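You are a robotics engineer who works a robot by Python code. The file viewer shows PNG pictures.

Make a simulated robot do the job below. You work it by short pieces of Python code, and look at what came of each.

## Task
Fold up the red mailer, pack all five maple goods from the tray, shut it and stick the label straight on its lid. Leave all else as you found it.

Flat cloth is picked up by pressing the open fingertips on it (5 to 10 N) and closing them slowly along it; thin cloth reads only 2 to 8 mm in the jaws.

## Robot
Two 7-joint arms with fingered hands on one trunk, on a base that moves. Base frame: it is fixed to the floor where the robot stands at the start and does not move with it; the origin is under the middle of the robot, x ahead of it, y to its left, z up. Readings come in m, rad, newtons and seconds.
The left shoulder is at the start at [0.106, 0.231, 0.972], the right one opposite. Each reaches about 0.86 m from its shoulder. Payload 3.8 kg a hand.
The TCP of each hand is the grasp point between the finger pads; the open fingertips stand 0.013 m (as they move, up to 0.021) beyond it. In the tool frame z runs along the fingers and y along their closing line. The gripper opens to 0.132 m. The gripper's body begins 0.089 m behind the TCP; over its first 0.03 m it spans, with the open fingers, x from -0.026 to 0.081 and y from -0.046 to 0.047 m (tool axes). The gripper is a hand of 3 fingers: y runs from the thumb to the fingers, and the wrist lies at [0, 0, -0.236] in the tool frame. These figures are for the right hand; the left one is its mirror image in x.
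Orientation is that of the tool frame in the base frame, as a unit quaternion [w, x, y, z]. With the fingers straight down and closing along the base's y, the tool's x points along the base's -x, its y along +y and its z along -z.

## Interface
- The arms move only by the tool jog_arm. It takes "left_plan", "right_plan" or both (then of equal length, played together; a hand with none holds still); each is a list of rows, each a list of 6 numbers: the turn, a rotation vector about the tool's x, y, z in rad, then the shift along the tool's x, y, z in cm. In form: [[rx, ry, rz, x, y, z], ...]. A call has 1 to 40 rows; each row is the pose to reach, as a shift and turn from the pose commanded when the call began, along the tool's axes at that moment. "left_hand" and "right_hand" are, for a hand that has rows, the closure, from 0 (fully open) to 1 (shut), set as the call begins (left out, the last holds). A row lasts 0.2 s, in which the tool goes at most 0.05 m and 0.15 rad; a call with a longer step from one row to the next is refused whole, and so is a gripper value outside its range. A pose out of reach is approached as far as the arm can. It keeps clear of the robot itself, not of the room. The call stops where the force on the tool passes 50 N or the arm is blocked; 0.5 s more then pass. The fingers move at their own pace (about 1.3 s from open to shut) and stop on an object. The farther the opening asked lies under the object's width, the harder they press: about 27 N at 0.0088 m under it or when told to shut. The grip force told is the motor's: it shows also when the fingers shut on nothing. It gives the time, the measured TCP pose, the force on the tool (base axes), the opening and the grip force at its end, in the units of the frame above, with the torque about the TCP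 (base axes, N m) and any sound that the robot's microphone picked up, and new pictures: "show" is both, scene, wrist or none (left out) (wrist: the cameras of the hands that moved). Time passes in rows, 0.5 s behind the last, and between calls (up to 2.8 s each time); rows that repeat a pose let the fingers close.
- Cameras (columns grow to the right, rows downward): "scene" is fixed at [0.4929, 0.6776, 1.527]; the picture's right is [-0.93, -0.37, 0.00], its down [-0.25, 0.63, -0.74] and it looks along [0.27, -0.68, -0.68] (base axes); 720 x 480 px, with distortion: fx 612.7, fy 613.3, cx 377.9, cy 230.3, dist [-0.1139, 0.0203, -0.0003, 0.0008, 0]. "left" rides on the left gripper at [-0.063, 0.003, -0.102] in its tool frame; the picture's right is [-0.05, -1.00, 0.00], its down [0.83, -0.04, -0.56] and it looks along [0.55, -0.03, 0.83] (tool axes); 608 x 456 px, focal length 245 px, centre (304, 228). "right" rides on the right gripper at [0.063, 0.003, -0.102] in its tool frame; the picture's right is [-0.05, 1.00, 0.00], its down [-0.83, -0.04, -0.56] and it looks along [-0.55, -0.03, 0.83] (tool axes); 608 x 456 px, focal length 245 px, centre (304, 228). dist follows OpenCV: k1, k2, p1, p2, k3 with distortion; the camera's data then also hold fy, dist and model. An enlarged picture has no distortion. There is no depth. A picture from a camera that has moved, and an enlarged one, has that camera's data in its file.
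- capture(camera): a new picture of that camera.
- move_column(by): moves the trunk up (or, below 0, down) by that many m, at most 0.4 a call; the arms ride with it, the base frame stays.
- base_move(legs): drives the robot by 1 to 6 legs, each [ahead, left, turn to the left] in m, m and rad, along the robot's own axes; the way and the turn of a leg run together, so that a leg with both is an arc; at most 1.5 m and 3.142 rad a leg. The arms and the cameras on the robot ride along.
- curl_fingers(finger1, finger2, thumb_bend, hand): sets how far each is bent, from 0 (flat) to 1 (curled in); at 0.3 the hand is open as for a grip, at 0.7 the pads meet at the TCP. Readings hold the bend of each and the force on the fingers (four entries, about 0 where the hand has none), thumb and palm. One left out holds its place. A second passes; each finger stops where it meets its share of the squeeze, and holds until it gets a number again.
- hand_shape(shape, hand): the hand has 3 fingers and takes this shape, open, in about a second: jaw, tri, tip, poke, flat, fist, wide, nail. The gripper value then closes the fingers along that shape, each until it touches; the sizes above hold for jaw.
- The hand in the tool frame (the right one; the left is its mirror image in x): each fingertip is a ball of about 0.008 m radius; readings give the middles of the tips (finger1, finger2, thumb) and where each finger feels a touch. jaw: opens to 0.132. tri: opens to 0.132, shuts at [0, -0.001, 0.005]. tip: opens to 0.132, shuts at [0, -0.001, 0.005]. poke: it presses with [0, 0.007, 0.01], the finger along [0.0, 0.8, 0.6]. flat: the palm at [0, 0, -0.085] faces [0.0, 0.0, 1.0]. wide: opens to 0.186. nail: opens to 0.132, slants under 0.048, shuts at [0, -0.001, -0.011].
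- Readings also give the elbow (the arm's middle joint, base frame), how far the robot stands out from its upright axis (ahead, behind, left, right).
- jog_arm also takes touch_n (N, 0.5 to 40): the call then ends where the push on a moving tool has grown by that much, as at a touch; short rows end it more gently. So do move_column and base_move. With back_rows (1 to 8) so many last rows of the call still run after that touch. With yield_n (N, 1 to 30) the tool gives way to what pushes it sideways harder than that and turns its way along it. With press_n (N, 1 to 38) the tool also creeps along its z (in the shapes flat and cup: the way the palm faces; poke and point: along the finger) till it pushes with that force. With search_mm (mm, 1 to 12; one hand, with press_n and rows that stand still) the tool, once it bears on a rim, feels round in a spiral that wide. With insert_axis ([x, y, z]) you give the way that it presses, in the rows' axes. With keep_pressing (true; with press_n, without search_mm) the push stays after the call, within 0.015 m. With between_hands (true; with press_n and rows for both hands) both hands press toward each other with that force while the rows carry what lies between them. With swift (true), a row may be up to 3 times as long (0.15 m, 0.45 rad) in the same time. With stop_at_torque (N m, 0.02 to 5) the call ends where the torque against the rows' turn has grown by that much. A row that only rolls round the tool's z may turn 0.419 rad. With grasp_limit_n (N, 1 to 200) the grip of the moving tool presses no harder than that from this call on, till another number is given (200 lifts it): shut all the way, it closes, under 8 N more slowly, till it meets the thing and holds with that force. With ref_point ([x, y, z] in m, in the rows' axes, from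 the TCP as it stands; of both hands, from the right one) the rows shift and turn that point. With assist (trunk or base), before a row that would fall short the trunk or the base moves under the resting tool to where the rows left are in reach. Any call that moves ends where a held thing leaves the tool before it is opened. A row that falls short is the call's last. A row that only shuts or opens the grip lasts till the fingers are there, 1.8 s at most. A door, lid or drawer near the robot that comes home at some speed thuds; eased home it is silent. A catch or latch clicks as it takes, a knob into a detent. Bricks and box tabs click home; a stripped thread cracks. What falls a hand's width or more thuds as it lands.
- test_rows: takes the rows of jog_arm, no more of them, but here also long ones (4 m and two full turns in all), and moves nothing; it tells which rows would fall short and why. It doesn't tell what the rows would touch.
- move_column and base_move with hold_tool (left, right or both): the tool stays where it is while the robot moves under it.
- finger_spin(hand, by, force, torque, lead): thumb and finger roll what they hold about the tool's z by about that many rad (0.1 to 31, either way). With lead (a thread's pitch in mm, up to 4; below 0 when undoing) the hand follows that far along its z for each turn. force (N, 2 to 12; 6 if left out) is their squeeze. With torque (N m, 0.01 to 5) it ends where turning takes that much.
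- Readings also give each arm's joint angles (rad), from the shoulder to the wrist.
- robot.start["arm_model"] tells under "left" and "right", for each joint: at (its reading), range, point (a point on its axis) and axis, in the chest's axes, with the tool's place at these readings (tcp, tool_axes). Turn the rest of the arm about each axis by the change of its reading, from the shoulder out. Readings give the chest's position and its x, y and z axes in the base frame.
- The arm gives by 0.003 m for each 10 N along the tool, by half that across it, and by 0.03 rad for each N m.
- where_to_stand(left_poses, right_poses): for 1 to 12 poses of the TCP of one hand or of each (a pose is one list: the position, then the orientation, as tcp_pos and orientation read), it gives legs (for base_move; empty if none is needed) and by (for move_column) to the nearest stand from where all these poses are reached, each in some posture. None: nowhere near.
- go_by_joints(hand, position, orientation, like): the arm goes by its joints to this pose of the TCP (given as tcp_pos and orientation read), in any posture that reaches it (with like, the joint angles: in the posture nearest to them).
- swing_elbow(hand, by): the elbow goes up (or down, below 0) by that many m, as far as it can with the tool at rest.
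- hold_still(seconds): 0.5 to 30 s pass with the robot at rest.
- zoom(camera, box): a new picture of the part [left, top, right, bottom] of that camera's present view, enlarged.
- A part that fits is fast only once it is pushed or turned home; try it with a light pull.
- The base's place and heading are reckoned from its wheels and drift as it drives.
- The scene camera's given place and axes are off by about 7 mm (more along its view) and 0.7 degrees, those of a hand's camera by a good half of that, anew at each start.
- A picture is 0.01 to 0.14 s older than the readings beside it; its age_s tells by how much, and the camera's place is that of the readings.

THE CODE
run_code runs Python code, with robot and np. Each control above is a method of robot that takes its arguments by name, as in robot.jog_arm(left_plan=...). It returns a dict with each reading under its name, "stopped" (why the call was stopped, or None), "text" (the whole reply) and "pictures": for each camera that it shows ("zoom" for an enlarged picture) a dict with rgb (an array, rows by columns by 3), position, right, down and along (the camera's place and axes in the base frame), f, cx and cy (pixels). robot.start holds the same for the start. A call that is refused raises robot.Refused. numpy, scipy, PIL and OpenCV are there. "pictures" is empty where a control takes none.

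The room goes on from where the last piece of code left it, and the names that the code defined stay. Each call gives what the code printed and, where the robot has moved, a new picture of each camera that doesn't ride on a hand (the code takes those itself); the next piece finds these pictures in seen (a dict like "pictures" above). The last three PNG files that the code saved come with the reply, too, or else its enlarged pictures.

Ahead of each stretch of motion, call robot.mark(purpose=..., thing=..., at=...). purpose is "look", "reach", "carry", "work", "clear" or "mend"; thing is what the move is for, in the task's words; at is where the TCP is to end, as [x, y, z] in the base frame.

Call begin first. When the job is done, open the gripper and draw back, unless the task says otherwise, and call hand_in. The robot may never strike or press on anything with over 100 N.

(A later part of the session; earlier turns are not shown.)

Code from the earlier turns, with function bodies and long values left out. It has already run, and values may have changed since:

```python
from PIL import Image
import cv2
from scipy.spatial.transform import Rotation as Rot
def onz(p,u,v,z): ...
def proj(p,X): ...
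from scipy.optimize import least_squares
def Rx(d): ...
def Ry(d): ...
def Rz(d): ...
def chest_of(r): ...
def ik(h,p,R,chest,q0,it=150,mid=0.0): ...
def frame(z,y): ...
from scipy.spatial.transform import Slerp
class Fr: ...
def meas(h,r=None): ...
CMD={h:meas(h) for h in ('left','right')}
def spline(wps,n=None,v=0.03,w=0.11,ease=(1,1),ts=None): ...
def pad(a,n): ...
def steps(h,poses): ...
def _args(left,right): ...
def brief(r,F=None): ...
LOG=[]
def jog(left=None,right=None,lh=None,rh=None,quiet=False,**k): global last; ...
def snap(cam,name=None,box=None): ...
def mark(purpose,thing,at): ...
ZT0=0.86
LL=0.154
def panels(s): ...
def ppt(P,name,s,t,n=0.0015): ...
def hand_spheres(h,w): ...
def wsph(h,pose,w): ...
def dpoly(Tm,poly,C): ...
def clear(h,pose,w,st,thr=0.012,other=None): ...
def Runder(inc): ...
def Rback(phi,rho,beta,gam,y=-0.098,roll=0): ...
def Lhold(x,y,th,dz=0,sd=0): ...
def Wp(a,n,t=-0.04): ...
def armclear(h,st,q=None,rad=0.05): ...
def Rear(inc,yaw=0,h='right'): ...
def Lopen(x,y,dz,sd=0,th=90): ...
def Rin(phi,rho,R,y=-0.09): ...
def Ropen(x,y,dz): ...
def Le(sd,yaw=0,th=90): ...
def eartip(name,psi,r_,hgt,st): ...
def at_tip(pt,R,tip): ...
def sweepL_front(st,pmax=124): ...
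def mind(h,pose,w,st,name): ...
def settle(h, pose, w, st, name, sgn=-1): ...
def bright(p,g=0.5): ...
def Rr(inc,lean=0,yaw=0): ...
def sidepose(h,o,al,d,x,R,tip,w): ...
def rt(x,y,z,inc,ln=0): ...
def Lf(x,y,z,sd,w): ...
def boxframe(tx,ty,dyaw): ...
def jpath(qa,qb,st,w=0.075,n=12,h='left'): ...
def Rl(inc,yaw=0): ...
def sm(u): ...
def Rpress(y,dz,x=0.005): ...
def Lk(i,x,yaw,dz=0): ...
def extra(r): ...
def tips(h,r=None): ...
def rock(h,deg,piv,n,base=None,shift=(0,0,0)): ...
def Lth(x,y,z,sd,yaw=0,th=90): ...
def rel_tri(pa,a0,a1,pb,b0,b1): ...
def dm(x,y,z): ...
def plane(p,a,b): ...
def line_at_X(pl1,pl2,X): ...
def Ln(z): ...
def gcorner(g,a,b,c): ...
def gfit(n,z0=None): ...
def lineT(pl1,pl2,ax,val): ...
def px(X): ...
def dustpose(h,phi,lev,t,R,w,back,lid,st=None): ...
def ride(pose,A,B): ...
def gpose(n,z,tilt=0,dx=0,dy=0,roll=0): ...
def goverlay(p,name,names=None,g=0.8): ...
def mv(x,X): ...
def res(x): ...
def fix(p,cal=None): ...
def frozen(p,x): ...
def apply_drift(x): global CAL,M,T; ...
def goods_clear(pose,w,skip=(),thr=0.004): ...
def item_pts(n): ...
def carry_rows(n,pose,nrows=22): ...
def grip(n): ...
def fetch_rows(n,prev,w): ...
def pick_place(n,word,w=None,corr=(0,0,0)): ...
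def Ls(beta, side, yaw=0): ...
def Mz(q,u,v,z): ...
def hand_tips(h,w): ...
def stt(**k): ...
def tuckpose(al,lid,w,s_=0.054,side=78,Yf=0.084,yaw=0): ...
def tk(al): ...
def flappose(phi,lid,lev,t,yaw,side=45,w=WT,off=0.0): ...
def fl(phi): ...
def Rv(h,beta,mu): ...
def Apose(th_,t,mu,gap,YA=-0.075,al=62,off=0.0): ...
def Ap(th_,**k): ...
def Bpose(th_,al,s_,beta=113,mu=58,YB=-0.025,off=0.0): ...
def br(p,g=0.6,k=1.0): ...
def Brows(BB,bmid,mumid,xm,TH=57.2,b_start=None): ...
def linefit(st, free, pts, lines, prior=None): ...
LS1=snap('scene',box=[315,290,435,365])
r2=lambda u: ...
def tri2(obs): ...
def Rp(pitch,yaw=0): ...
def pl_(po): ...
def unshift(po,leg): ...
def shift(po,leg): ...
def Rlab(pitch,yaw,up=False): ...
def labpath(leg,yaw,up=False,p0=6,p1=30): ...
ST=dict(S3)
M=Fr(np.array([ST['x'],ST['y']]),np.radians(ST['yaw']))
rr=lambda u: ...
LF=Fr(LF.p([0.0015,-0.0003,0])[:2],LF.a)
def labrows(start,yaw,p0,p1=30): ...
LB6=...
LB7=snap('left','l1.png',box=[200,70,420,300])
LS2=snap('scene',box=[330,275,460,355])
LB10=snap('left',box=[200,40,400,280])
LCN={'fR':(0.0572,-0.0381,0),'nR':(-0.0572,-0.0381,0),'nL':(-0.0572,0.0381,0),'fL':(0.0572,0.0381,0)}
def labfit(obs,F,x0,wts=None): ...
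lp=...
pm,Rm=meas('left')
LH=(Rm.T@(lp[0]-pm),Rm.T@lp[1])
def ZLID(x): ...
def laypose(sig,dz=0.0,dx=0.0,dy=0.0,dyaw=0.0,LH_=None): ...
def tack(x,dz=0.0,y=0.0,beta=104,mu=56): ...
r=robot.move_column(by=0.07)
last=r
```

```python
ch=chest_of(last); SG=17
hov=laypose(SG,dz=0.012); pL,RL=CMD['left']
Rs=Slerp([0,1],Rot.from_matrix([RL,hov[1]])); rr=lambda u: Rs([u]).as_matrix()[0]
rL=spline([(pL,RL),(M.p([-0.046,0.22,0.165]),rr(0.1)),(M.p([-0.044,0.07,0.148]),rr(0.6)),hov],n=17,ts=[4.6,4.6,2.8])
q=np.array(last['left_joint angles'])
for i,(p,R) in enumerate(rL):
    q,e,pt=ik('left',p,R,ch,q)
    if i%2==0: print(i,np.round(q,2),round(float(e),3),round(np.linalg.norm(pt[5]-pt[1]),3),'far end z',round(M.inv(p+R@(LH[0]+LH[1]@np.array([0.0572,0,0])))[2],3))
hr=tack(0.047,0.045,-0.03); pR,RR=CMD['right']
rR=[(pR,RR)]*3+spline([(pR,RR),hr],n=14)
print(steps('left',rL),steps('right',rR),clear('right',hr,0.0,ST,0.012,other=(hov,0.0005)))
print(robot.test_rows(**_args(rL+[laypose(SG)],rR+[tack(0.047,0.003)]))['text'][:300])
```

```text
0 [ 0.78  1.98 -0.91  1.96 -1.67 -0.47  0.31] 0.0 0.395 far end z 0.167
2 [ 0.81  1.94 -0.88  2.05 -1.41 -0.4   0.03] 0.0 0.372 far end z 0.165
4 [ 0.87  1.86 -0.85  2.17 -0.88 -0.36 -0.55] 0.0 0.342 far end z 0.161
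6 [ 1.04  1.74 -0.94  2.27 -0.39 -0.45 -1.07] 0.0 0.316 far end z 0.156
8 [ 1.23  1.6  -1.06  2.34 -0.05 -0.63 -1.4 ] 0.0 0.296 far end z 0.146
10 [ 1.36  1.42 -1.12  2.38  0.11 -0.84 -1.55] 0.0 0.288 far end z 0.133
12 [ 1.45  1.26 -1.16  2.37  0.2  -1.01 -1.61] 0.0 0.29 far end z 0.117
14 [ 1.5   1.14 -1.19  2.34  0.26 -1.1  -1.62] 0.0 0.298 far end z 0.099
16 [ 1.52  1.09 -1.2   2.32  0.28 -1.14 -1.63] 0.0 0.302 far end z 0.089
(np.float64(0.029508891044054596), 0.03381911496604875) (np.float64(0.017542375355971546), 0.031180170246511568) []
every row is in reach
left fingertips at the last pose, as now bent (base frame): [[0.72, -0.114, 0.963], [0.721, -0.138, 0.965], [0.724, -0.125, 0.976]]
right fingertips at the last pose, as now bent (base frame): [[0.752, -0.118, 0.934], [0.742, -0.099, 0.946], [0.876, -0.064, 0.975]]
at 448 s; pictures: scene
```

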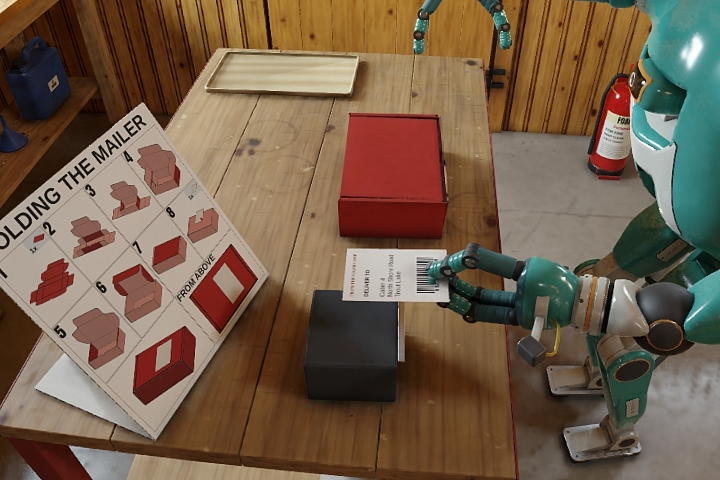

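```python
mark('carry','label',laypose(SG)[0])
r=jog(rL,rR,rh=0.97); print(r['left_finger forces'],r['chest position'],tips('right'))
ZC=snap('scene',box=[325,95,475,225]); Image.fromarray(br(ZC,0.8)['rgb']).save('s1.png')
RC=snap('right','r1.png'); LC=snap('left','l1.png')
```

```text
t 451.6 stopped: None []
  left at [-0.0471  0.0022  0.123 ] z [ 0.86 -0.33 -0.39] off cmd mm [-1.  -0.6 -0.3] F [ 0.1 -0.3  0. ] T [-0.01  0.01 -0.02] w 0.0001 g 10.0 q [ 1.52  1.09 -1.2   2.32  0.27 -1.14 -1.62]
  right at [ 0.0527 -0.0248  0.144 ] z [ 0.2   0.56 -0.81] off cmd mm [ 0.6 -2.   1.4] F [-0.3 -0.1 -0.9] T [-0.01  0.   -0.02] w 0.0243 g 0.0 q [ 1.64  0.61 -0.65  1.27  1.35 -1.4  -2.26]
  >> ["left joints allow a turn about the tool's z of: [2.618, -4.538]", "right joints allow a turn about the tool's z of: [6.283, -0.698]", 'stops so far: 1']
[3.7, 4.0, 0.0, 0.0, 7.6, 0.0] [0.2601, -0.3819, 1.1217] [[0.039, -0.0322, 0.1299], [0.0351, -0.0129, 0.1422], [0.0757, -0.0229, 0.1469]]
at 452 s; pictures: scene, s1.png, r1.png, l1.png
```

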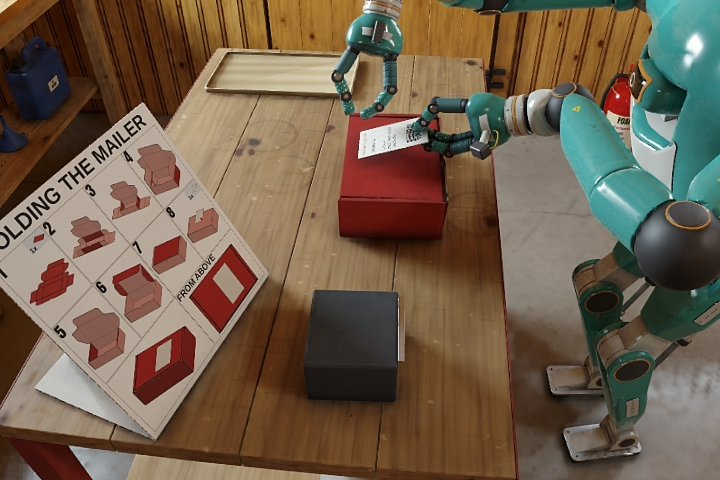

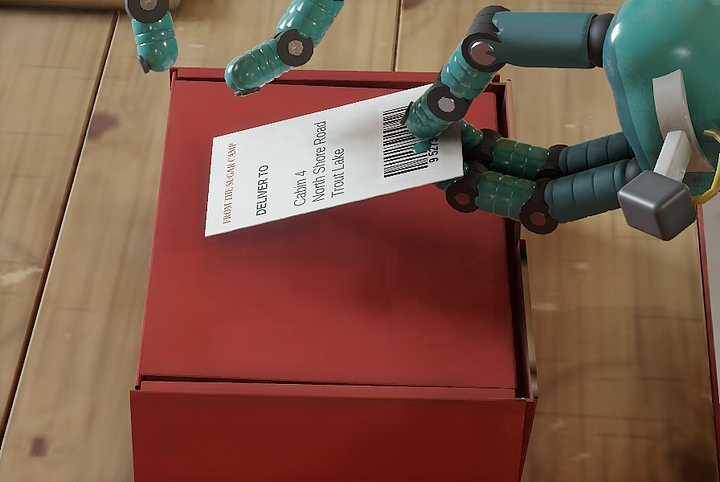

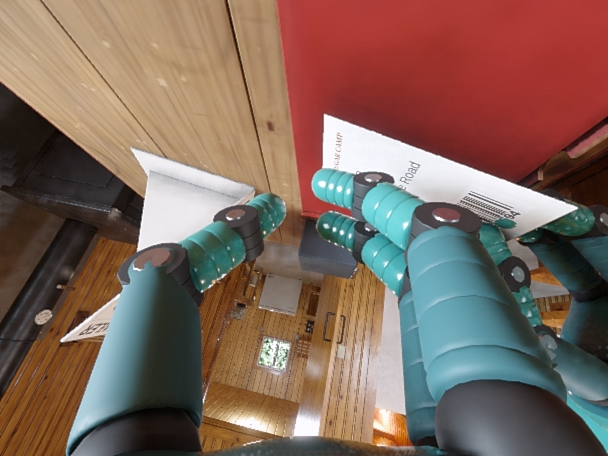

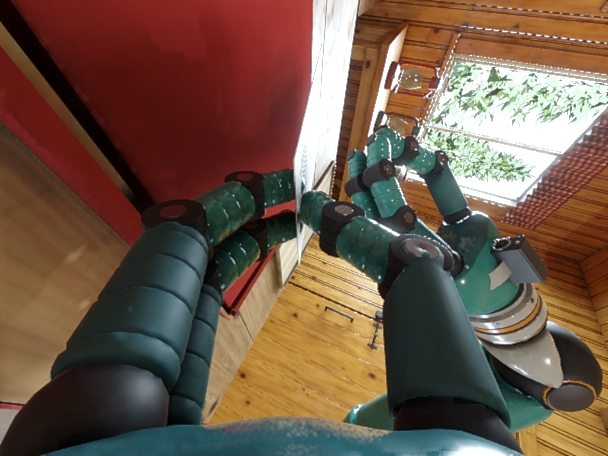

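```python
ZC2=snap('scene',box=[345,105,435,170]); Image.fromarray(br(ZC2,0.8)['rgb']).save('s1.png')
RC2=snap('right',box=[270,0,608,253]); Image.fromarray(np.asarray(RC2['rgb'])).save('r1.png')
LC2=snap('left',box=[200,120,420,330]); Image.fromarray(np.asarray(LC2['rgb'])).save('l1.png')
```

```text
at 452 s; pictures: s1.png, r1.png, l1.png
```

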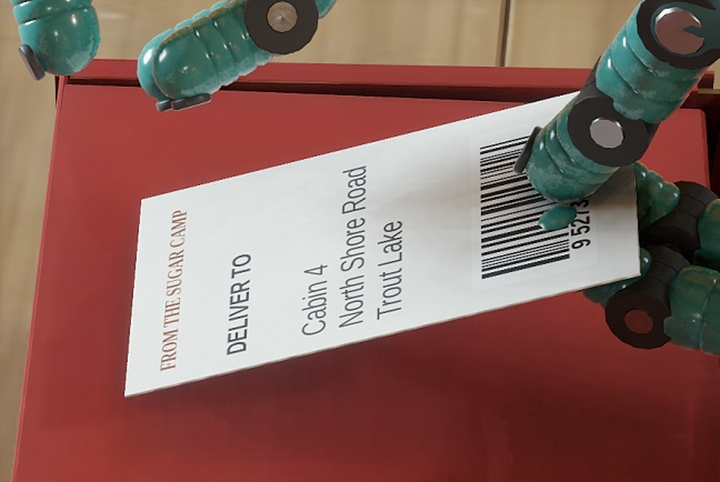

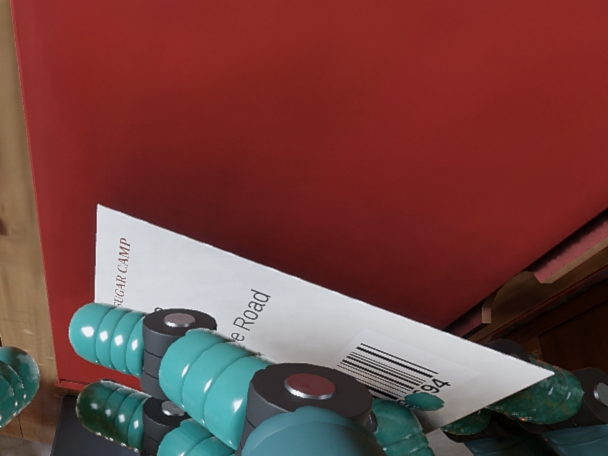

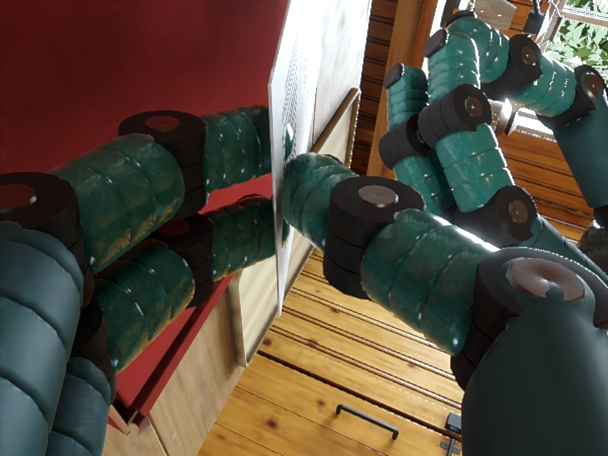

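```python
obsS=[(ZC2,141,199,'fR'),(ZC2,125,395,'fL'),(ZC2,640,273,'nL')]
obsR=[(RC2,98,205,'fR'),(RC2,553,373,'nR')]
obsL=[(LC2,280,314,'nR'),(LC2,269,85,'nL')]
x0=[0,0,0.105,0,17,0]
l1=labfit(obsS+obsR+obsL,M,x0); l2=labfit(obsS+obsR,M,x0); l3=labfit(obsS+obsL,M,x0)
pm,Rm=meas('left'); pred=(pm+Rm@LH[0],Rm@LH[1]); print('pred',np.round(M.inv(pred[0]),4),np.round(Rot.from_matrix(M.R.T@pred[1]).as_euler('xyz',degrees=True),1))
for l in (l1,l2,l3): print({k:np.round(M.inv(l[0]+l[1]@np.array(v)),4).tolist() for k,v in LCN.items()})
print('lid back edge',[np.round(M.inv(onz(fix(RC2),u,v,ZT0+0.0775)),4) for u,v in ((11,0),(55,378))],'front',[np.round(M.inv(onz(fix(RC2),u,v,ZT0+0.073)),4) for u,v in ((607,207),(445,328))])
print('scene back edge',[np.round(M.inv(onz(fix(ZC2),u,v,ZT0+0.0775)),4) for u,v in ((62,85),(13,480))])
```

```text
centre [-0.0007 -0.0004  0.1092] roll,pitch,yaw [-0.6 16.7 -0.1] res [ 0.9 -0.8  0.9 -0.2  1.1  0.8  0.  -0.4 -0.8 -1.2  1.2 -0.2  1.  -0.1]
centre [-0.0003 -0.0007  0.1097] roll,pitch,yaw [-0.6 17.3  0.1] res [ 0.6 -0.7  0.8 -0.2  0.7 -0.4 -0.3 -0.6 -1.  -0.3]
centre [ 0.0002 -0.0025  0.1075] roll,pitch,yaw [-0.3 17.  -0.2] res [ 0.3 -0.1  0.1 -0.1 -0.1  0.7  0.1 -0.6  0.5  0.6]
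pred [ 0.0016 -0.0007  0.106 ] [-0.2 16.8 -0.1]
{'fR': [0.0541, -0.0387, 0.0932], 'nR': [-0.0554, -0.0384, 0.126], 'nL': [-0.0555, 0.0378, 0.1252], 'fL': [0.0541, 0.0375, 0.0924]}
{'fR': [0.0544, -0.0387, 0.093], 'nR': [-0.0548, -0.0388, 0.1271], 'nL': [-0.0551, 0.0374, 0.1263], 'fL': [0.0541, 0.0375, 0.0923]}
{'fR': [0.0548, -0.0407, 0.091], 'nR': [-0.0546, -0.0404, 0.1244], 'nL': [-0.0545, 0.0358, 0.1241], 'fL': [0.055, 0.0355, 0.0906]}
lid back edge [array([ 0.0778, -0.0767,  0.0775]), array([0.0791, 0.1112, 0.0775])] front [array([-0.078 , -0.0387,  0.073 ]), array([-0.0787,  0.0186,  0.073 ])]
scene back edge [array([ 0.0778, -0.1102,  0.0775]), array([0.0789, 0.0494, 0.0775])]
at 452 s; pictures: none, as the robot has not moved
```

```python
pL,RL=CMD['left']; endL=(pL+dm(0.003,0.0006,-0.0152),RL)
rL=spline([(pL,RL),endL],n=4,ease=(0,1))
tk_=tack(0.0475,0.0055); tk_=(tk_[0]+dm(0.0015,0.002,-0.001),tk_[1]); pR,RR=CMD['right']
rR=spline([(pR,RR),(tk_[0]+dm(0,-0.004,0.012),RR),tk_],n=7,ts=[2,1.3])
print(clear('left',endL,0.012,ST,0.012),steps('right',rR))
t=robot.test_rows(**_args(rL,rR))['text']; print(t[:30])
r=jog(rL,rR); print(r['left_finger forces'],tips('right'),r['right_finger forces'])
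ZC2=snap('scene',box=[345,105,435,170]); Image.fromarray(br(ZC2,0.8)['rgb']).save('s1.png')
RC2=snap('right','r1.png')
```

```text
[('front', 'f1_m', 2), ('lid', 'f1_m', 4), ('tuck', 'f1_m', 5)] (np.float64(0.012900919338643077), 1.7485786390850083e-16)
every row is in reach
left fin
t 453.9 stopped: None []
  left at [-0.0433  0.0039  0.1068] z [ 0.86 -0.33 -0.39] off cmd mm [-0.2  0.6 -1.3] F [-0.8 -0.1  0.8] T [ 0.02 -0.02 -0.04] w 0.0001 g 10.2 q [ 1.48  1.08 -1.22  2.3   0.22 -1.12 -1.62]
  right at [0.0547 0.0078 0.1017] z [ 0.2   0.56 -0.81] off cmd mm [ 0.5 -1.4 -0.4] F [-0.1 -0.3  0.7] T [0.02 0.03 0.02] w 0.0039 g 0.1 q [ 1.61  0.52 -0.7   1.21  1.3  -1.33 -2.27]
  >> ["left joints allow a turn about the tool's z of: [2.618, -4.363]", "right joints allow a turn about the tool's z of: [6.109, -0.698]", 'stops so far: 1']
[3.7, 4.0, 0.0, 0.0, 7.6, 0.0] [[0.0477, 0.0001, 0.0886], [0.0445, 0.0206, 0.101], [0.0666, 0.0099, 0.1012]] [0.0, 0.1, 0.1, 0.0, 0.0, 0.0]
at 454 s; pictures: scene, s1.png, r1.png
```

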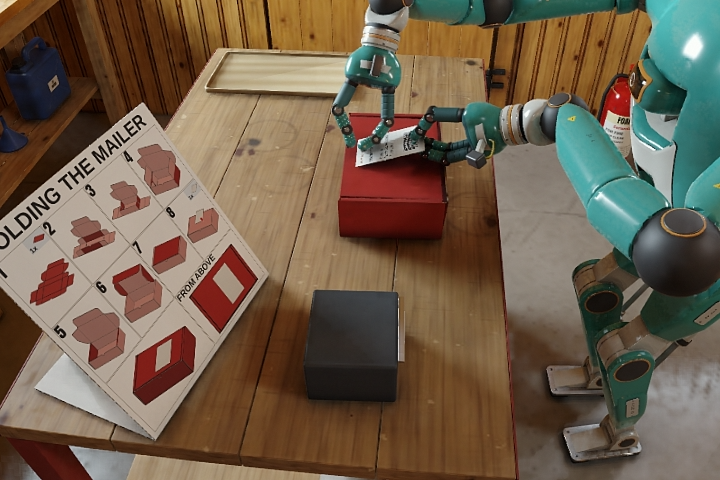

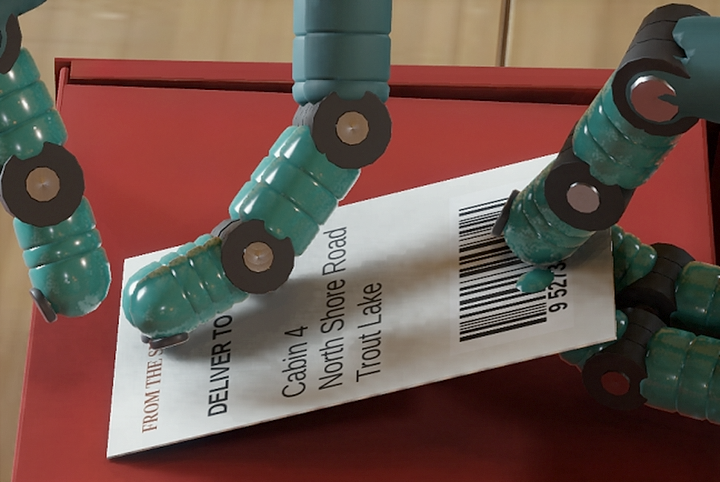

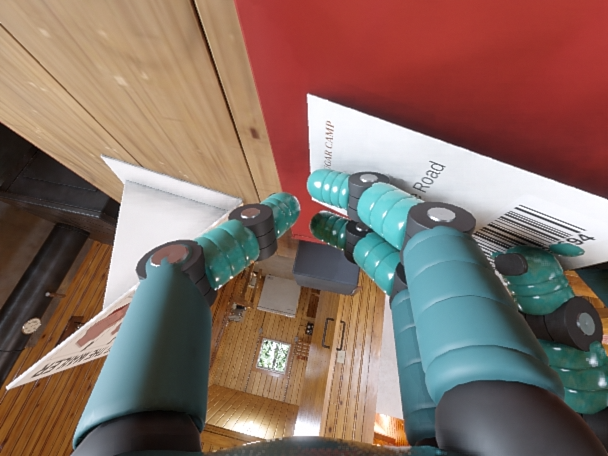

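```python
l1=labfit([(ZC2,124,258,'fR'),(ZC2,107,457,'fL'),(ZC2,616,340,'nL'),(RC2,308,94,'fR')],M,x0); print({k:np.round(M.inv(l1[0]+l1[1]@np.array(v)),4).tolist() for k,v in LCN.items()})
ax=CMD['right'][1].T@np.array([0,0,-1.0])
mark('work','label',CMD['right'][0]+dm(0,0,-0.003))
cmdR=CMD['right']
r=jog(None,[CMD['right']]*4,press_n=4,keep_pressing=True,insert_axis=[float(x) for x in ax]); print(r['left_finger forces'],tips('right'),r['right_finger forces'])
ZC2=snap('scene',box=[345,105,435,170]); Image.fromarray(br(ZC2,0.8)['rgb']).save('s1.png')
```

```text
centre [0.004  0.0023 0.0943] roll,pitch,yaw [-0.2 17.5 -0.8] res [ 0.9  0.2 -0.   0.   0.  -0.  -0.8 -0. ]
{'fR': [0.0581, -0.0365, 0.0772], 'nR': [-0.051, -0.0351, 0.1116], 'nL': [-0.0501, 0.0411, 0.1113], 'fL': [0.059, 0.0397, 0.0769]}
t 455.2 stopped: None []
  left at [-0.0435  0.0039  0.1067] z [ 0.86 -0.33 -0.39] off cmd mm [-0.4  0.6 -1.4] F [-0.5  0.3 -0.4] T [-0.03 -0.01  0.  ] w 0.0001 g 10.2 q [ 1.48  1.08 -1.22  2.3   0.22 -1.12 -1.62]
  right at [0.0548 0.008  0.0993] z [ 0.2   0.56 -0.81] off cmd mm [0. 0. 0.] F [0.8 0.1 2.9] T [0.   0.03 0.02] w 0.0033 g 0.0 q [ 1.6   0.52 -0.7   1.21  1.29 -1.32 -2.28]
  >> ["right joints allow a turn about the tool's z of: [6.109, -0.698]", 'stops so far: 1']
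[3.7, 4.1, 0.1, 0.0, 7.5, 0.1] [[0.0501, 0.0013, 0.0871], [0.0446, 0.0209, 0.0986], [0.0667, 0.0102, 0.0988]] [3.3, 0.0, 0.0, 0.1, 0.0, 0.0]
at 455 s; pictures: scene, s1.png
```

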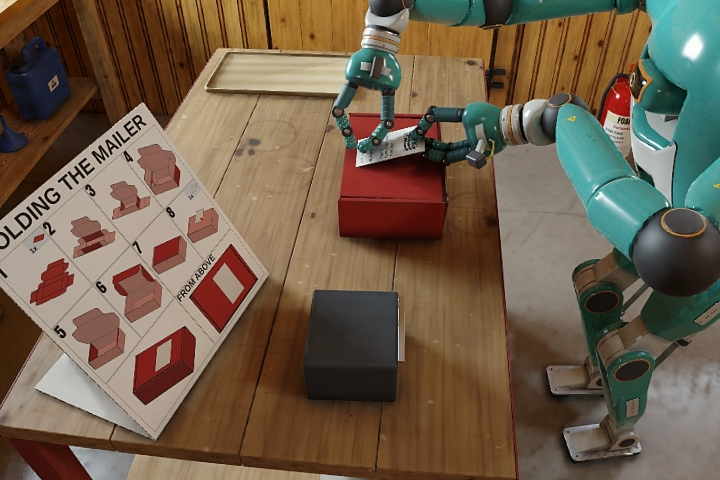

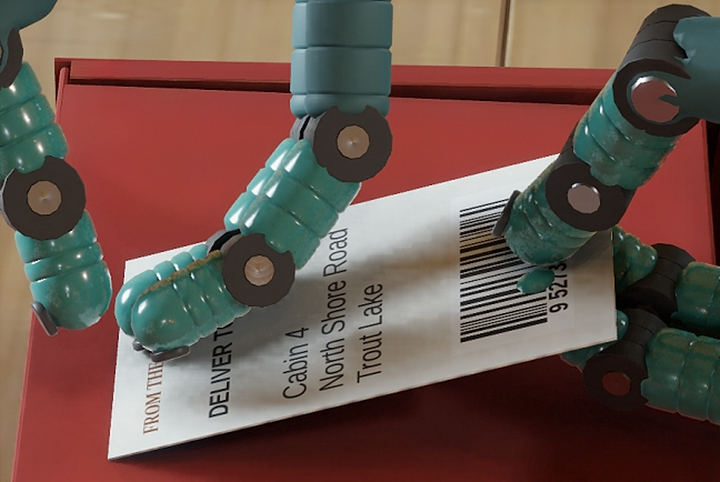

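```python
pL,RL=CMD['left']
rL=[(pL+dm(*d),RL) for d in ((0,0,0.001),(-0.002,0,0.002),(-0.007,0,0.002),(-0.014,0,0.001),(-0.022,0.001,0.0),(-0.031,0.003,0.0),(-0.039,0.006,0.001),(-0.044,0.010,0.003))]
print([clear('left',x,0.008,ST,0.006) for x in rL])
t=robot.test_rows(**_args(rL,None))['text']; print(t[:200])
if t.startswith('every'):
    mark('clear','label',rL[-1][0])
    r=jog(rL,None,lh=1-0.008/0.132); print(r['left_finger forces'],tips('right'),r['right_finger forces'])
    ZC2=snap('scene',box=[335,105,455,205]); Image.fromarray(br(ZC2,0.8)['rgb']).save('s1.png')
    LC=snap('left','l1.png'); RC2=snap('right','r1.png')
```

```text
[[('front', 'f1_m', 4), ('lid', 'f1_m', 6)], [('front', 'f1_m', 5)], [('front', 'f1_m', 5)], [('front', 'f1_m', 5)], [('front', 'f1_d', 4)], [('front', 'f1_d', 6)], [], []]
every row is in reach
left fingertips at the last pose, as now bent (base frame): [[0.678, -0.118, 0.963], [0.679, -0.142, 0.965], [0.682, -0.129, 0.976]]
t 457.9 stopped: None []
  left at [-0.0879  0.0142  0.1108] z [ 0.86 -0.33 -0.39] off cmd mm [-0.8  0.9 -0.3] F [-0.5 -0.2 -0.2] T [-0.02 -0.03  0.  ] w 0.0086 g 0.0 q [ 1.44  1.13 -1.21  2.46  0.19 -1.21 -1.58]
  right at [0.0541 0.0072 0.0976] z [ 0.2   0.56 -0.81] off cmd mm [-0.7 -0.8 -1.7] F [-1.3  0.6  3. ] T [-0.03  0.05 -0.02] w 0.0042 g 0.1 q [ 1.6   0.52 -0.7   1.21  1.29 -1.32 -2.28]
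  >> ["left joints allow a turn about the tool's z of: [2.618, -4.363]", 'stops so far: 1']
[0.0, 0.0, 0.0, 0.0, 0.0, 0.0] [[0.0457, 0.0009, 0.0836], [0.0439, 0.0201, 0.0969], [0.066, 0.0094, 0.0971]] [3.6, 0.1, 0.0, 0.0, 0.0, 0.0]
at 458 s; pictures: scene, s1.png, l1.png, r1.png
```

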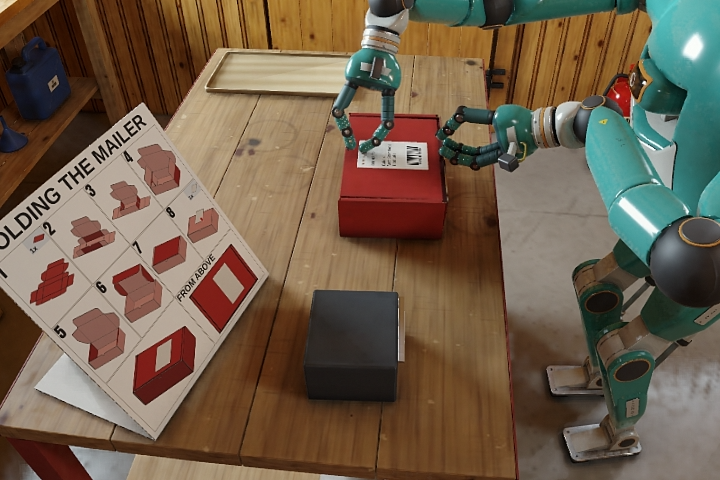

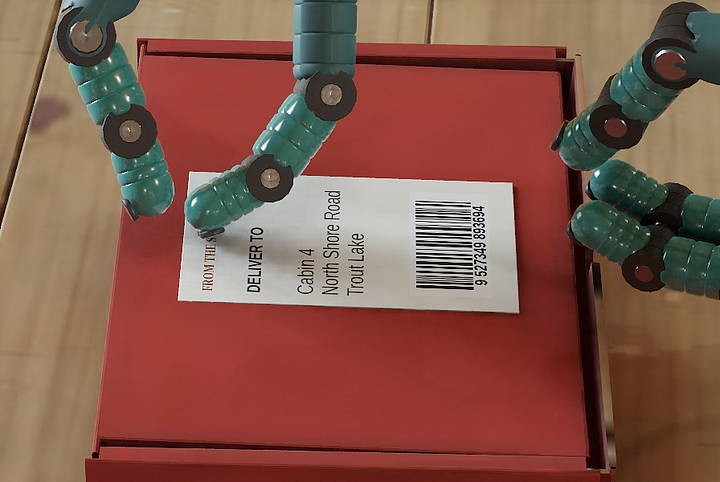

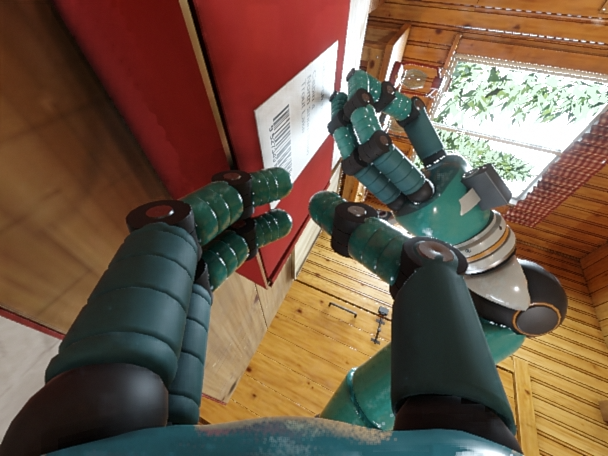

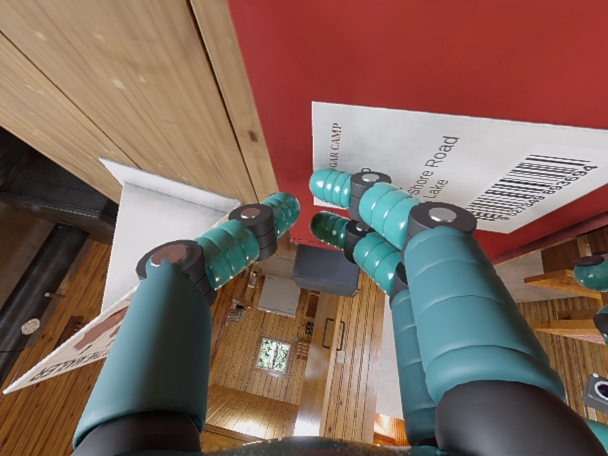

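```python
def rel(lidc,labc):
    Hh=cv2.getPerspectiveTransform(np.float32(lidc),np.float32([(0.077,-0.1125),(-0.077,-0.1125),(-0.077,0.1125),(0.077,0.1125)]))
    C=cv2.perspectiveTransform(np.float32([labc]),Hh)[0]; a=C[0]-C[1]+C[3]-C[2]; b=C[3]-C[0]+C[2]-C[1]
    print(np.round(C,4).tolist(),'centre',np.round(C.mean(0),4),'angles',round(np.degrees(np.arctan2(a[1],a[0])),2),round(np.degrees(np.arctan2(-b[0],b[1])),2))
import cv2
rel([(141,56),(561,71),(588,457),(99,439)],[(190,171),(513,182),(519,312),(178,300)])
print([np.round(M.inv(onz(fix(ZC2),u,v,ZT0+0.076)),4).tolist() for u,v in [(190,171),(513,182),(519,312),(178,300)]])
print(robot.test_rows(right_plan=[[0]*6])['text']); print([np.round(meas('right')[0]+meas('right')[1]@np.array(x),3).tolist() for x in last['right_fingertips']])
print(LOG[-2]['text'][-600:])
```

```text
[[0.05550000071525574, -0.03889999911189079], [-0.057500001043081284, -0.03929999843239784], [-0.05739999935030937, 0.03700000047683716], [0.05590000003576279, 0.037300001829862595]] centre [-0.0009 -0.001 ] angles 0.16 -0.16
[[0.0563, -0.0371, 0.076], [-0.058, -0.0339, 0.076], [-0.0574, 0.0426, 0.076], [0.0567, 0.0394, 0.076]]
every row is in reach
right fingertips at the last pose, as now bent (base frame): [[0.807, -0.096, 0.943], [0.798, -0.078, 0.956], [0.822, -0.081, 0.956]]
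[[0.806, -0.097, 0.944], [0.798, -0.08, 0.957], [0.822, -0.082, 0.957]]
 0.0]
right_fingertips: [[0.0116, 0.0075, 0.0051], [-0.0117, 0.01, 0.0057], [0.0001, -0.0114, 0.004]]
right_touch: [[0.0162, 0.0144, 0.0104], -, -]
right_joint angles: [1.604, 0.522, -0.696, 1.211, 1.293, -1.323, -2.276]
right_elbow: [0.6994, -0.49, 1.0554]
right joints allow a turn about the tool's z of: [6.109, -0.698]
trunk travel left (down, up): [-0.42, 0.062]
robot x, y, heading: [0.2352, -0.3933, 0.418]
stands out: [0.696, 0.28, 0.502, 0.356]
chest position: [0.2599, -0.3821, 1.1217]
chest axes: [[0.8531, 0.3801, -0.3574], [-0.407, 0.9134, 0.0], [0.3265, 0.1455, 0.9339]]
stops so far: 1
at 458 s; pictures: scene
```

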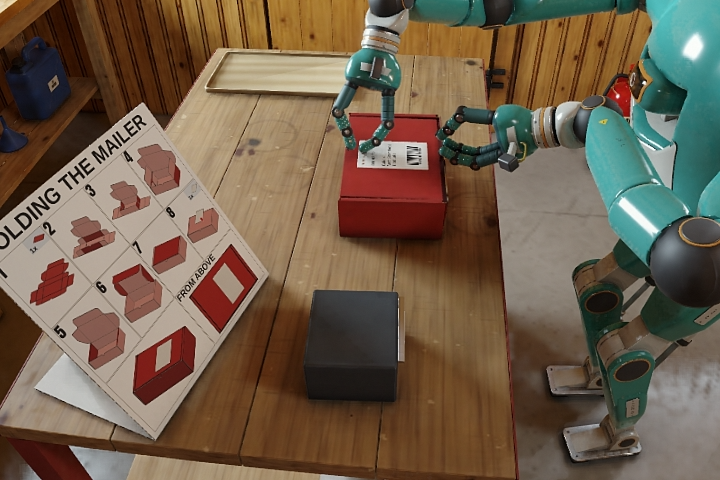

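```python
pm,Rm=meas('right'); Rc=cmdR[1]
CMD['right']=(pm+np.array([0.0005,0.0012,-0.001]),Rc)
RP_=M.R@Rv('right',90,84)
def presspose(dz,x=0.0): return (M.p([x-0.001,0.001,ZLID(x)+0.001+0.0128+dz]),RP_)
pR,RR=CMD['right']; Rs=Slerp([0,1],Rot.from_matrix([RR,RP_])); rr=lambda u: Rs([u]).as_matrix()[0]
rR=spline([(pR,RR),(pR+dm(-0.001,0,0.009),RR),(M.p([0.028,0.004,0.107]),rr(0.55)),presspose(0.008),presspose(0.002)],n=10,ts=[2,2.6,2.8,1.4])
pL,RL=CMD['left']; RE=M.R@Ry(36)@Rz(-30)@frame([1,0,0],[0,0,-1]); endL=(M.p([-0.115,0.25,0.19]),RE)
Rs3=Slerp([0,1],Rot.from_matrix([RL,RE]))
rL=spline([(pL,RL),(M.p([-0.088,0.075,0.14]),Rs3([0.4]).as_matrix()[0]),endL],n=11,ts=[1,2])
print(steps('left',rL),steps('right',rR))
print([(i,c) for i,x in enumerate(rL) for c in clear('left',x,min(0.12,0.008+0.02*max(0,i)),ST,0.006,other=(pad(rR,11)[i],0.004))])
print([(i,c) for i,x in enumerate(rR) for c in clear('right',x,0.004,ST,0.004)])
t=robot.test_rows(**_args(rL,rR))['text']; print(t[:300])
```

```text
(np.float64(0.03156414934781053), 0.038481123495572804) (np.float64(0.013750960156739963), 0.12303823221788332)
[]
[(0, ('lid', 'f1_tip', 2)), (9, ('lid', 'f1_tip', 2))]
every row is in reach
left fingertips at the last pose, as now bent (base frame): [[0.57, 0.093, 1.034], [0.568, 0.07, 1.041], [0.582, 0.086, 1.058]]
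right fingertips at the last pose, as now bent (base frame): [[0.755, -0.127, 0.944], [0.748, -0.104, 0.946], [0.772, -0.108, 0.947]]
at 458 s; pictures: scene
```

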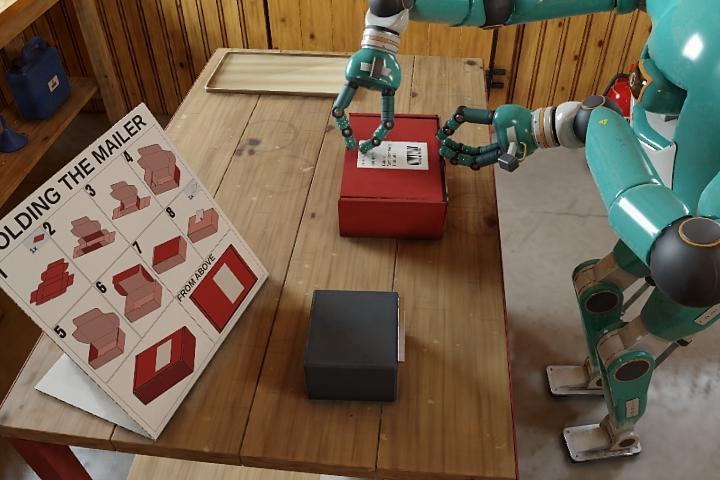

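```python
mark('work','label',presspose(0)[0])
r=jog(rL,rR,lh=0.0); print(tips('right'),r['right_finger forces'])
ax=CMD['right'][1].T@np.array([0,0,-1.0]); cmdR=CMD['right']
r=jog(None,[CMD['right']]*7,press_n=14,insert_axis=[float(x) for x in ax]); print(tips('right'),r['right_finger forces'])
ZC2=snap('scene',box=[335,105,455,205]); Image.fromarray(br(ZC2,0.8)['rgb']).save('s1.png')
print(robot.test_rows(right_plan=[[0]*6])['text']); print([np.round(meas('right')[0]+meas('right')[1]@np.array(x),3).tolist() for x in last['right_fingertips']])
```

```text
t 461.6 stopped: None []
  left at [-0.1158  0.2473  0.1907] z [ 0.7  -0.5  -0.51] off cmd mm [-0.8 -2.7  0.7] F [-0.1  0.3 -0.3] T [ 0.02 -0.01  0.  ] w 0.1301 g 0.1 q [ 0.31  1.36  0.42  2.13  1.67 -0.95 -2.92]
  right at [-0.0019 -0.0001  0.0921] z [ 0.   0.1 -1. ] off cmd mm [-0.9 -1.1  1.1] F [0.4 0.4 0.3] T [ 0.01 -0.    0.01] w 0.0041 g 0.0 q [ 1.85  0.34 -0.88  0.92  1.31 -1.75 -2.14]
  >> ["left joints allow a turn about the tool's z of: [0.0, -6.109]", "right joints allow a turn about the tool's z of: [5.236, -0.873]", 'stops so far: 1']
[[-0.012, -0.0117, 0.0854], [-0.0119, 0.0122, 0.0876], [0.0095, 0.0002, 0.0881]] [0.0, 0.0, 0.0, 0.0, 0.0, 0.0]
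t 463.3 stopped: None []
  left at [-0.1166  0.2472  0.1905] z [ 0.7  -0.5  -0.51] off cmd mm [-1.6 -2.8  0.5] F [-0.1  0.8 -0.8] T [-0.02 -0.02  0.02] w 0.1301 g 0.0 q [ 0.31  1.36  0.42  2.13  1.67 -0.95 -2.92]
  right at [-0.0006  0.0002  0.0891] z [ 0.01  0.1  -0.99] off cmd mm [0. 0. 0.] F [-0.2 -0.9 15. ] T [-0.15 -0.03 -0.02] w 0.003 g 0.1 q [ 1.84  0.34 -0.88  0.93  1.3  -1.75 -2.13]
  >> ["right joints allow a turn about the tool's z of: [5.236, -0.873]", 'stops so far: 1']
[[-0.01, -0.0115, 0.0824], [-0.0106, 0.0124, 0.0845], [0.0108, 0.0005, 0.0852]] [7.4, 0.0, 0.1, 0.1, 7.4, 0.0]
every row is in reach
right fingertips at the last pose, as now bent (base frame): [[0.757, -0.126, 0.936], [0.749, -0.104, 0.937], [0.772, -0.109, 0.938]]
[[0.757, -0.127, 0.942], [0.749, -0.105, 0.945], [0.773, -0.109, 0.945]]
at 463 s; pictures: scene, s1.png
```

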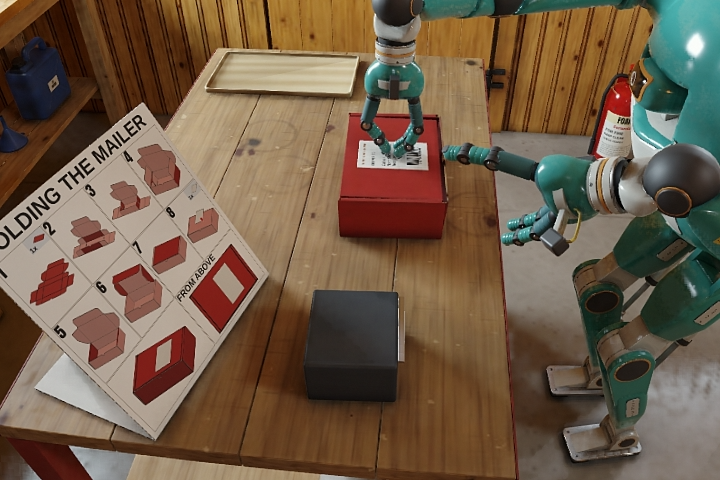

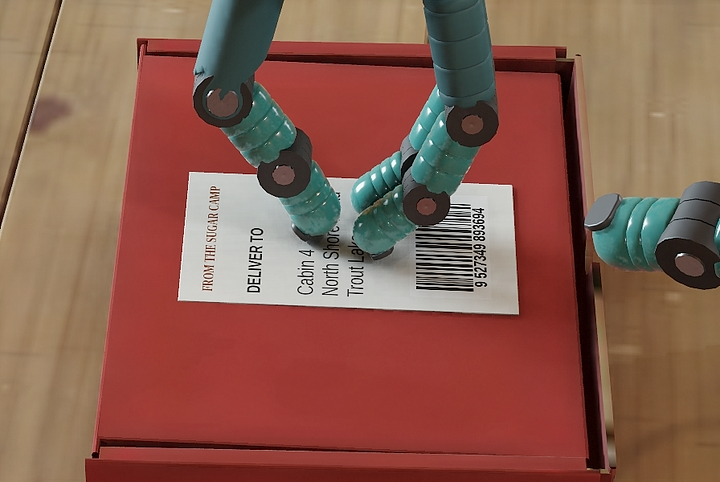

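```python
pm,Rm=meas('right'); CMD['right']=(pm+np.array([0,0.0005,-0.007]),cmdR[1])
RQ=M.R@Rv('right',88,86)
pq=lambda dz:(M.p([-0.001,0.003,ZLID(0)+0.0128+dz]),RQ)
rR=[(pq(0.002)[0],RP_),pq(0.008),pq(0.010),pq(0.009),pq(0.005),pq(0.001),pq(-0.003),pq(-0.006),pq(-0.0075)]+[pq(-0.0075)]*4
t=robot.test_rows(**_args(None,rR))['text']; print(t[:100],steps('right',rR))
if t.startswith('every'):
    mark('work','label',pq(0)[0])
    r=jog(None,rR[:2]); 
    r=jog(None,rR[2:],rh=1-0.074/0.132,grasp_limit_n=200); print(tips('right'),r['right_finger forces'])
    ZC2=snap('scene',box=[335,105,455,205]); Image.fromarray(br(ZC2,0.8)['rgb']).save('s1.png')
    RC2=snap('right','r1.png')
```

```text
every row is in reach
right fingertips at the last pose, as now bent (base frame): [[0.756, -0.125,  (np.float64(0.008283388471463642), 0.04936411278353294)
t 464.2 stopped: None []
  left at [-0.1159  0.2479  0.1913] z [ 0.7  -0.5  -0.51] off cmd mm [-0.9 -2.1  1.3] F [ 0.5 -0.1 -0.1] T [ 0.01 -0.01  0.01] w 0.1301 g 0.0 q [ 0.31  1.36  0.42  2.13  1.67 -0.96 -2.92]
  right at [-0.0015  0.0034  0.0968] z [-0.03  0.07 -1.  ] off cmd mm [-0.5  0.4  0.8] F [-0.6 -0.3 -0.1] T [-0.01  0.03  0.  ] w 0.0029 g 0.0 q [ 1.9   0.29 -0.89  0.81  1.31 -1.78 -2.18]
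  >> ["right joints allow a turn about the tool's z of: [5.236, -0.698]", 'stops so far: 1']
t 466.4 stopped: None []
  left at [-0.1169  0.2467  0.1906] z [ 0.7  -0.5  -0.51] off cmd mm [-1.9 -3.3  0.6] F [ 0.1  0.2 -0.5] T [-0.01  0.01  0.  ] w 0.1301 g 0.1 q [ 0.31  1.36  0.42  2.13  1.67 -0.95 -2.92]
  right at [-0.0016  0.0043  0.088 ] z [-0.    0.07 -1.  ] off cmd mm [-0.6  1.3  7.5] F [-2.3 -2.3 15.4] T [-0.09 -0.72 -0.15] w 0.0734 g 0.0 q [ 1.87  0.3  -0.89  0.86  1.29 -1.76 -2.15]
  >> ["right joints allow a turn about the tool's z of: [5.236, -0.698]", 'stops so far: 1']
[[-0.0465, -0.0066, 0.082], [-0.0467, 0.0174, 0.0827], [0.0437, 0.0042, 0.0834]] [0.0, 0.0, 0.1, 0.1, 15.2, 0.1]
at 466 s; pictures: scene, s1.png, r1.png
```

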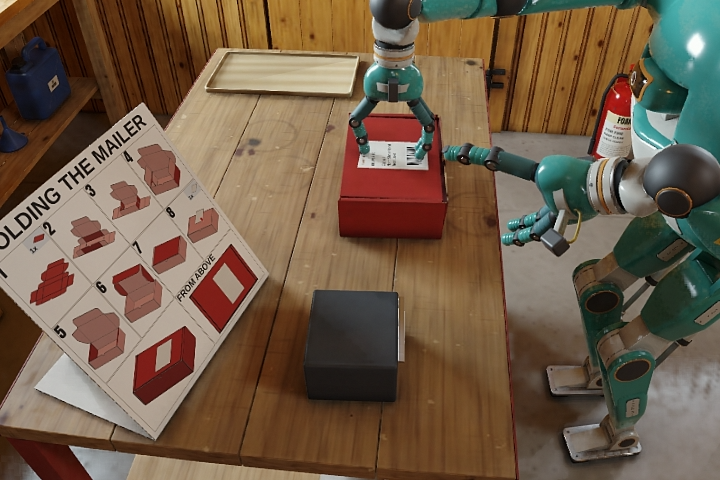

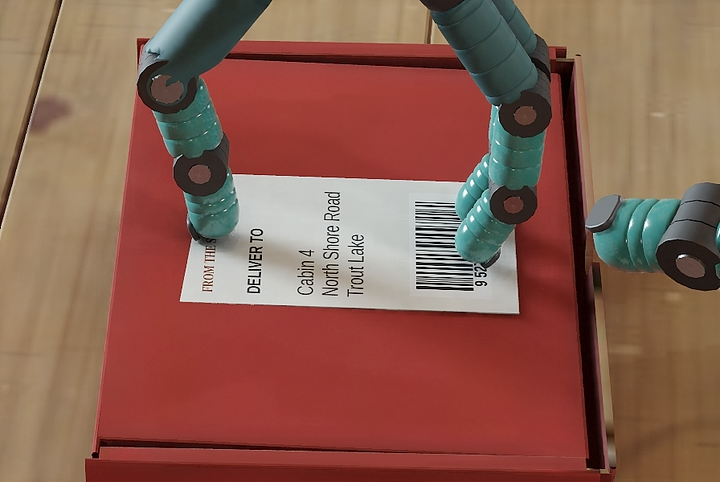

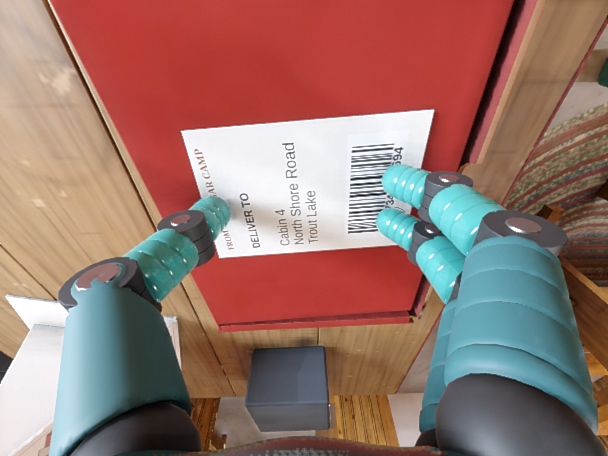

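```python
pc,Rc=CMD['right']
rR=[(pc+dm(0,0,-0.0005),M.R@Rv('right',b,86)) for b in (89.5,91,92.3,93,93,93,93)]
r=jog(None,rR); print(tips('right'),r['right_finger forces'])
ZC2=snap('scene',box=[335,105,455,205]); Image.fromarray(br(ZC2,0.8)['rgb']).save('s1.png')
```

```text
t 468.2 stopped: None []
  left at [-0.1165  0.2469  0.1907] z [ 0.7  -0.5  -0.51] off cmd mm [-1.5 -3.1  0.7] F [0.2 0.6 0.4] T [ 0.02 -0.01  0.01] w 0.1301 g 0.0 q [ 0.31  1.36  0.42  2.13  1.67 -0.95 -2.92]
  right at [-0.0031  0.0033  0.0891] z [ 0.03  0.06 -1.  ] off cmd mm [-2.1  0.3  9.1] F [ 1.8  0.8 18.6] T [-0.27  0.84  0.02] w 0.0731 g 0.0 q [ 1.86  0.32 -0.9   0.94  1.27 -1.76 -2.11]
  >> ["right joints allow a turn about the tool's z of: [5.236, -0.873]", 'stops so far: 1']
[[-0.0472, -0.0089, 0.0809], [-0.0481, 0.016, 0.082], [0.0424, 0.004, 0.0867]] [17.8, 0.0, 0.0, 0.0, 0.1, 0.1]
at 468 s; pictures: scene, s1.png
```

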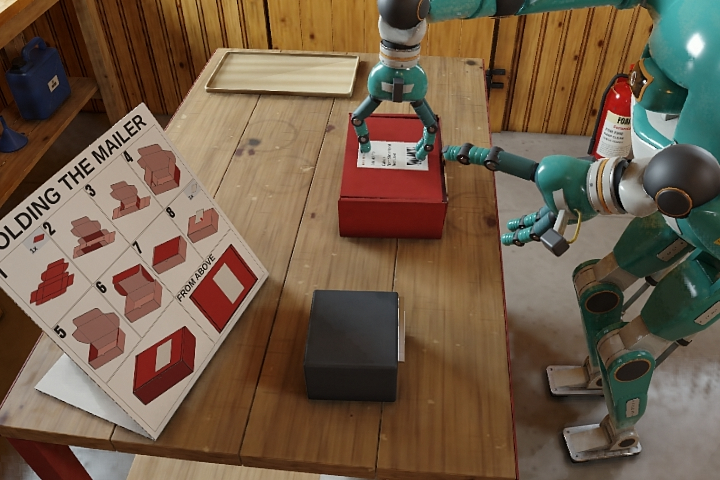

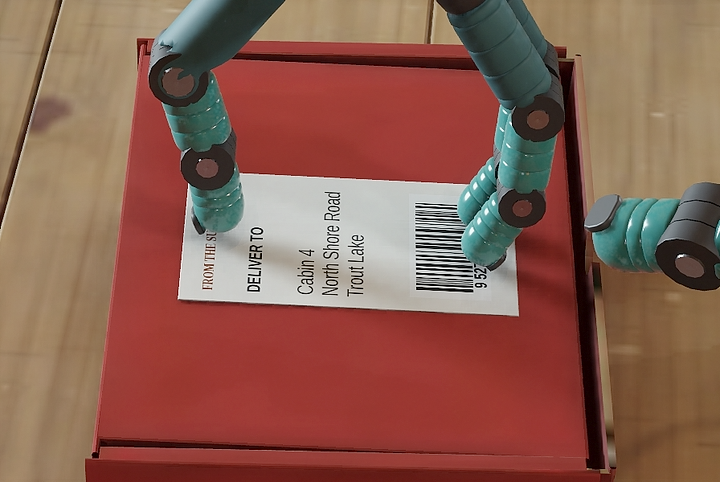

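```python
pc,Rc=CMD['right']; RE=M.R@Rv('right',105,62); endR=(M.p([-0.085,-0.20,0.20]),RE)
Rs=Slerp([0,1],Rot.from_matrix([Rc,RE])); rr=lambda u: Rs([u]).as_matrix()[0]
r1=[(pc+dm(0,0,0.006),Rc),(pc+dm(0,0,0.018),Rc)]
r2_=spline([r1[-1],(pc+dm(-0.008,-0.015,0.055),rr(0.2)),endR],n=11,ts=[1,3.2],ease=(0,1))
t=robot.test_rows(**_args(None,r1+r2_))['text']; print(t[:100],steps('right',r1+r2_))
if t.startswith('every'):
    mark('clear','mailer',endR[0])
    r=jog(None,r1+r2_,rh=0.25)
    ZF=snap('scene',box=[325,105,465,245]); Image.fromarray(br(ZF,0.8)['rgb']).save('s1.png')
    snap('right','r1.png'); snap('left','l1.png')
```

```text
every row is in reach
right fingertips at the last pose, as now bent (base frame): [[0.713, -0.35, 1 (np.float64(0.0340318593552511), 0.04959756523469457)
t 471.4 stopped: None []
  left at [-0.1151  0.2486  0.1906] z [ 0.7  -0.5  -0.51] off cmd mm [-0.1 -1.4  0.6] F [ 0.1 -0.6  0. ] T [ 0.03 -0.01 -0.05] w 0.1301 g 0.0 q [ 0.31  1.36  0.42  2.13  1.67 -0.96 -2.92]
  right at [-0.0874 -0.1993  0.2007] z [ 0.23  0.47 -0.85] off cmd mm [-2.4  0.7  0.7] F [-0.1  0.3  0.7] T [-0.02  0.02  0.02] w 0.0992 g 0.0 q [ 1.35  1.09 -0.31  2.    1.6  -1.67 -2.01]
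  >> ["right joints allow a turn about the tool's z of: [5.061, -0.873]", 'stops so far: 1']
at 471 s; pictures: scene, s1.png, r1.png, l1.png
```

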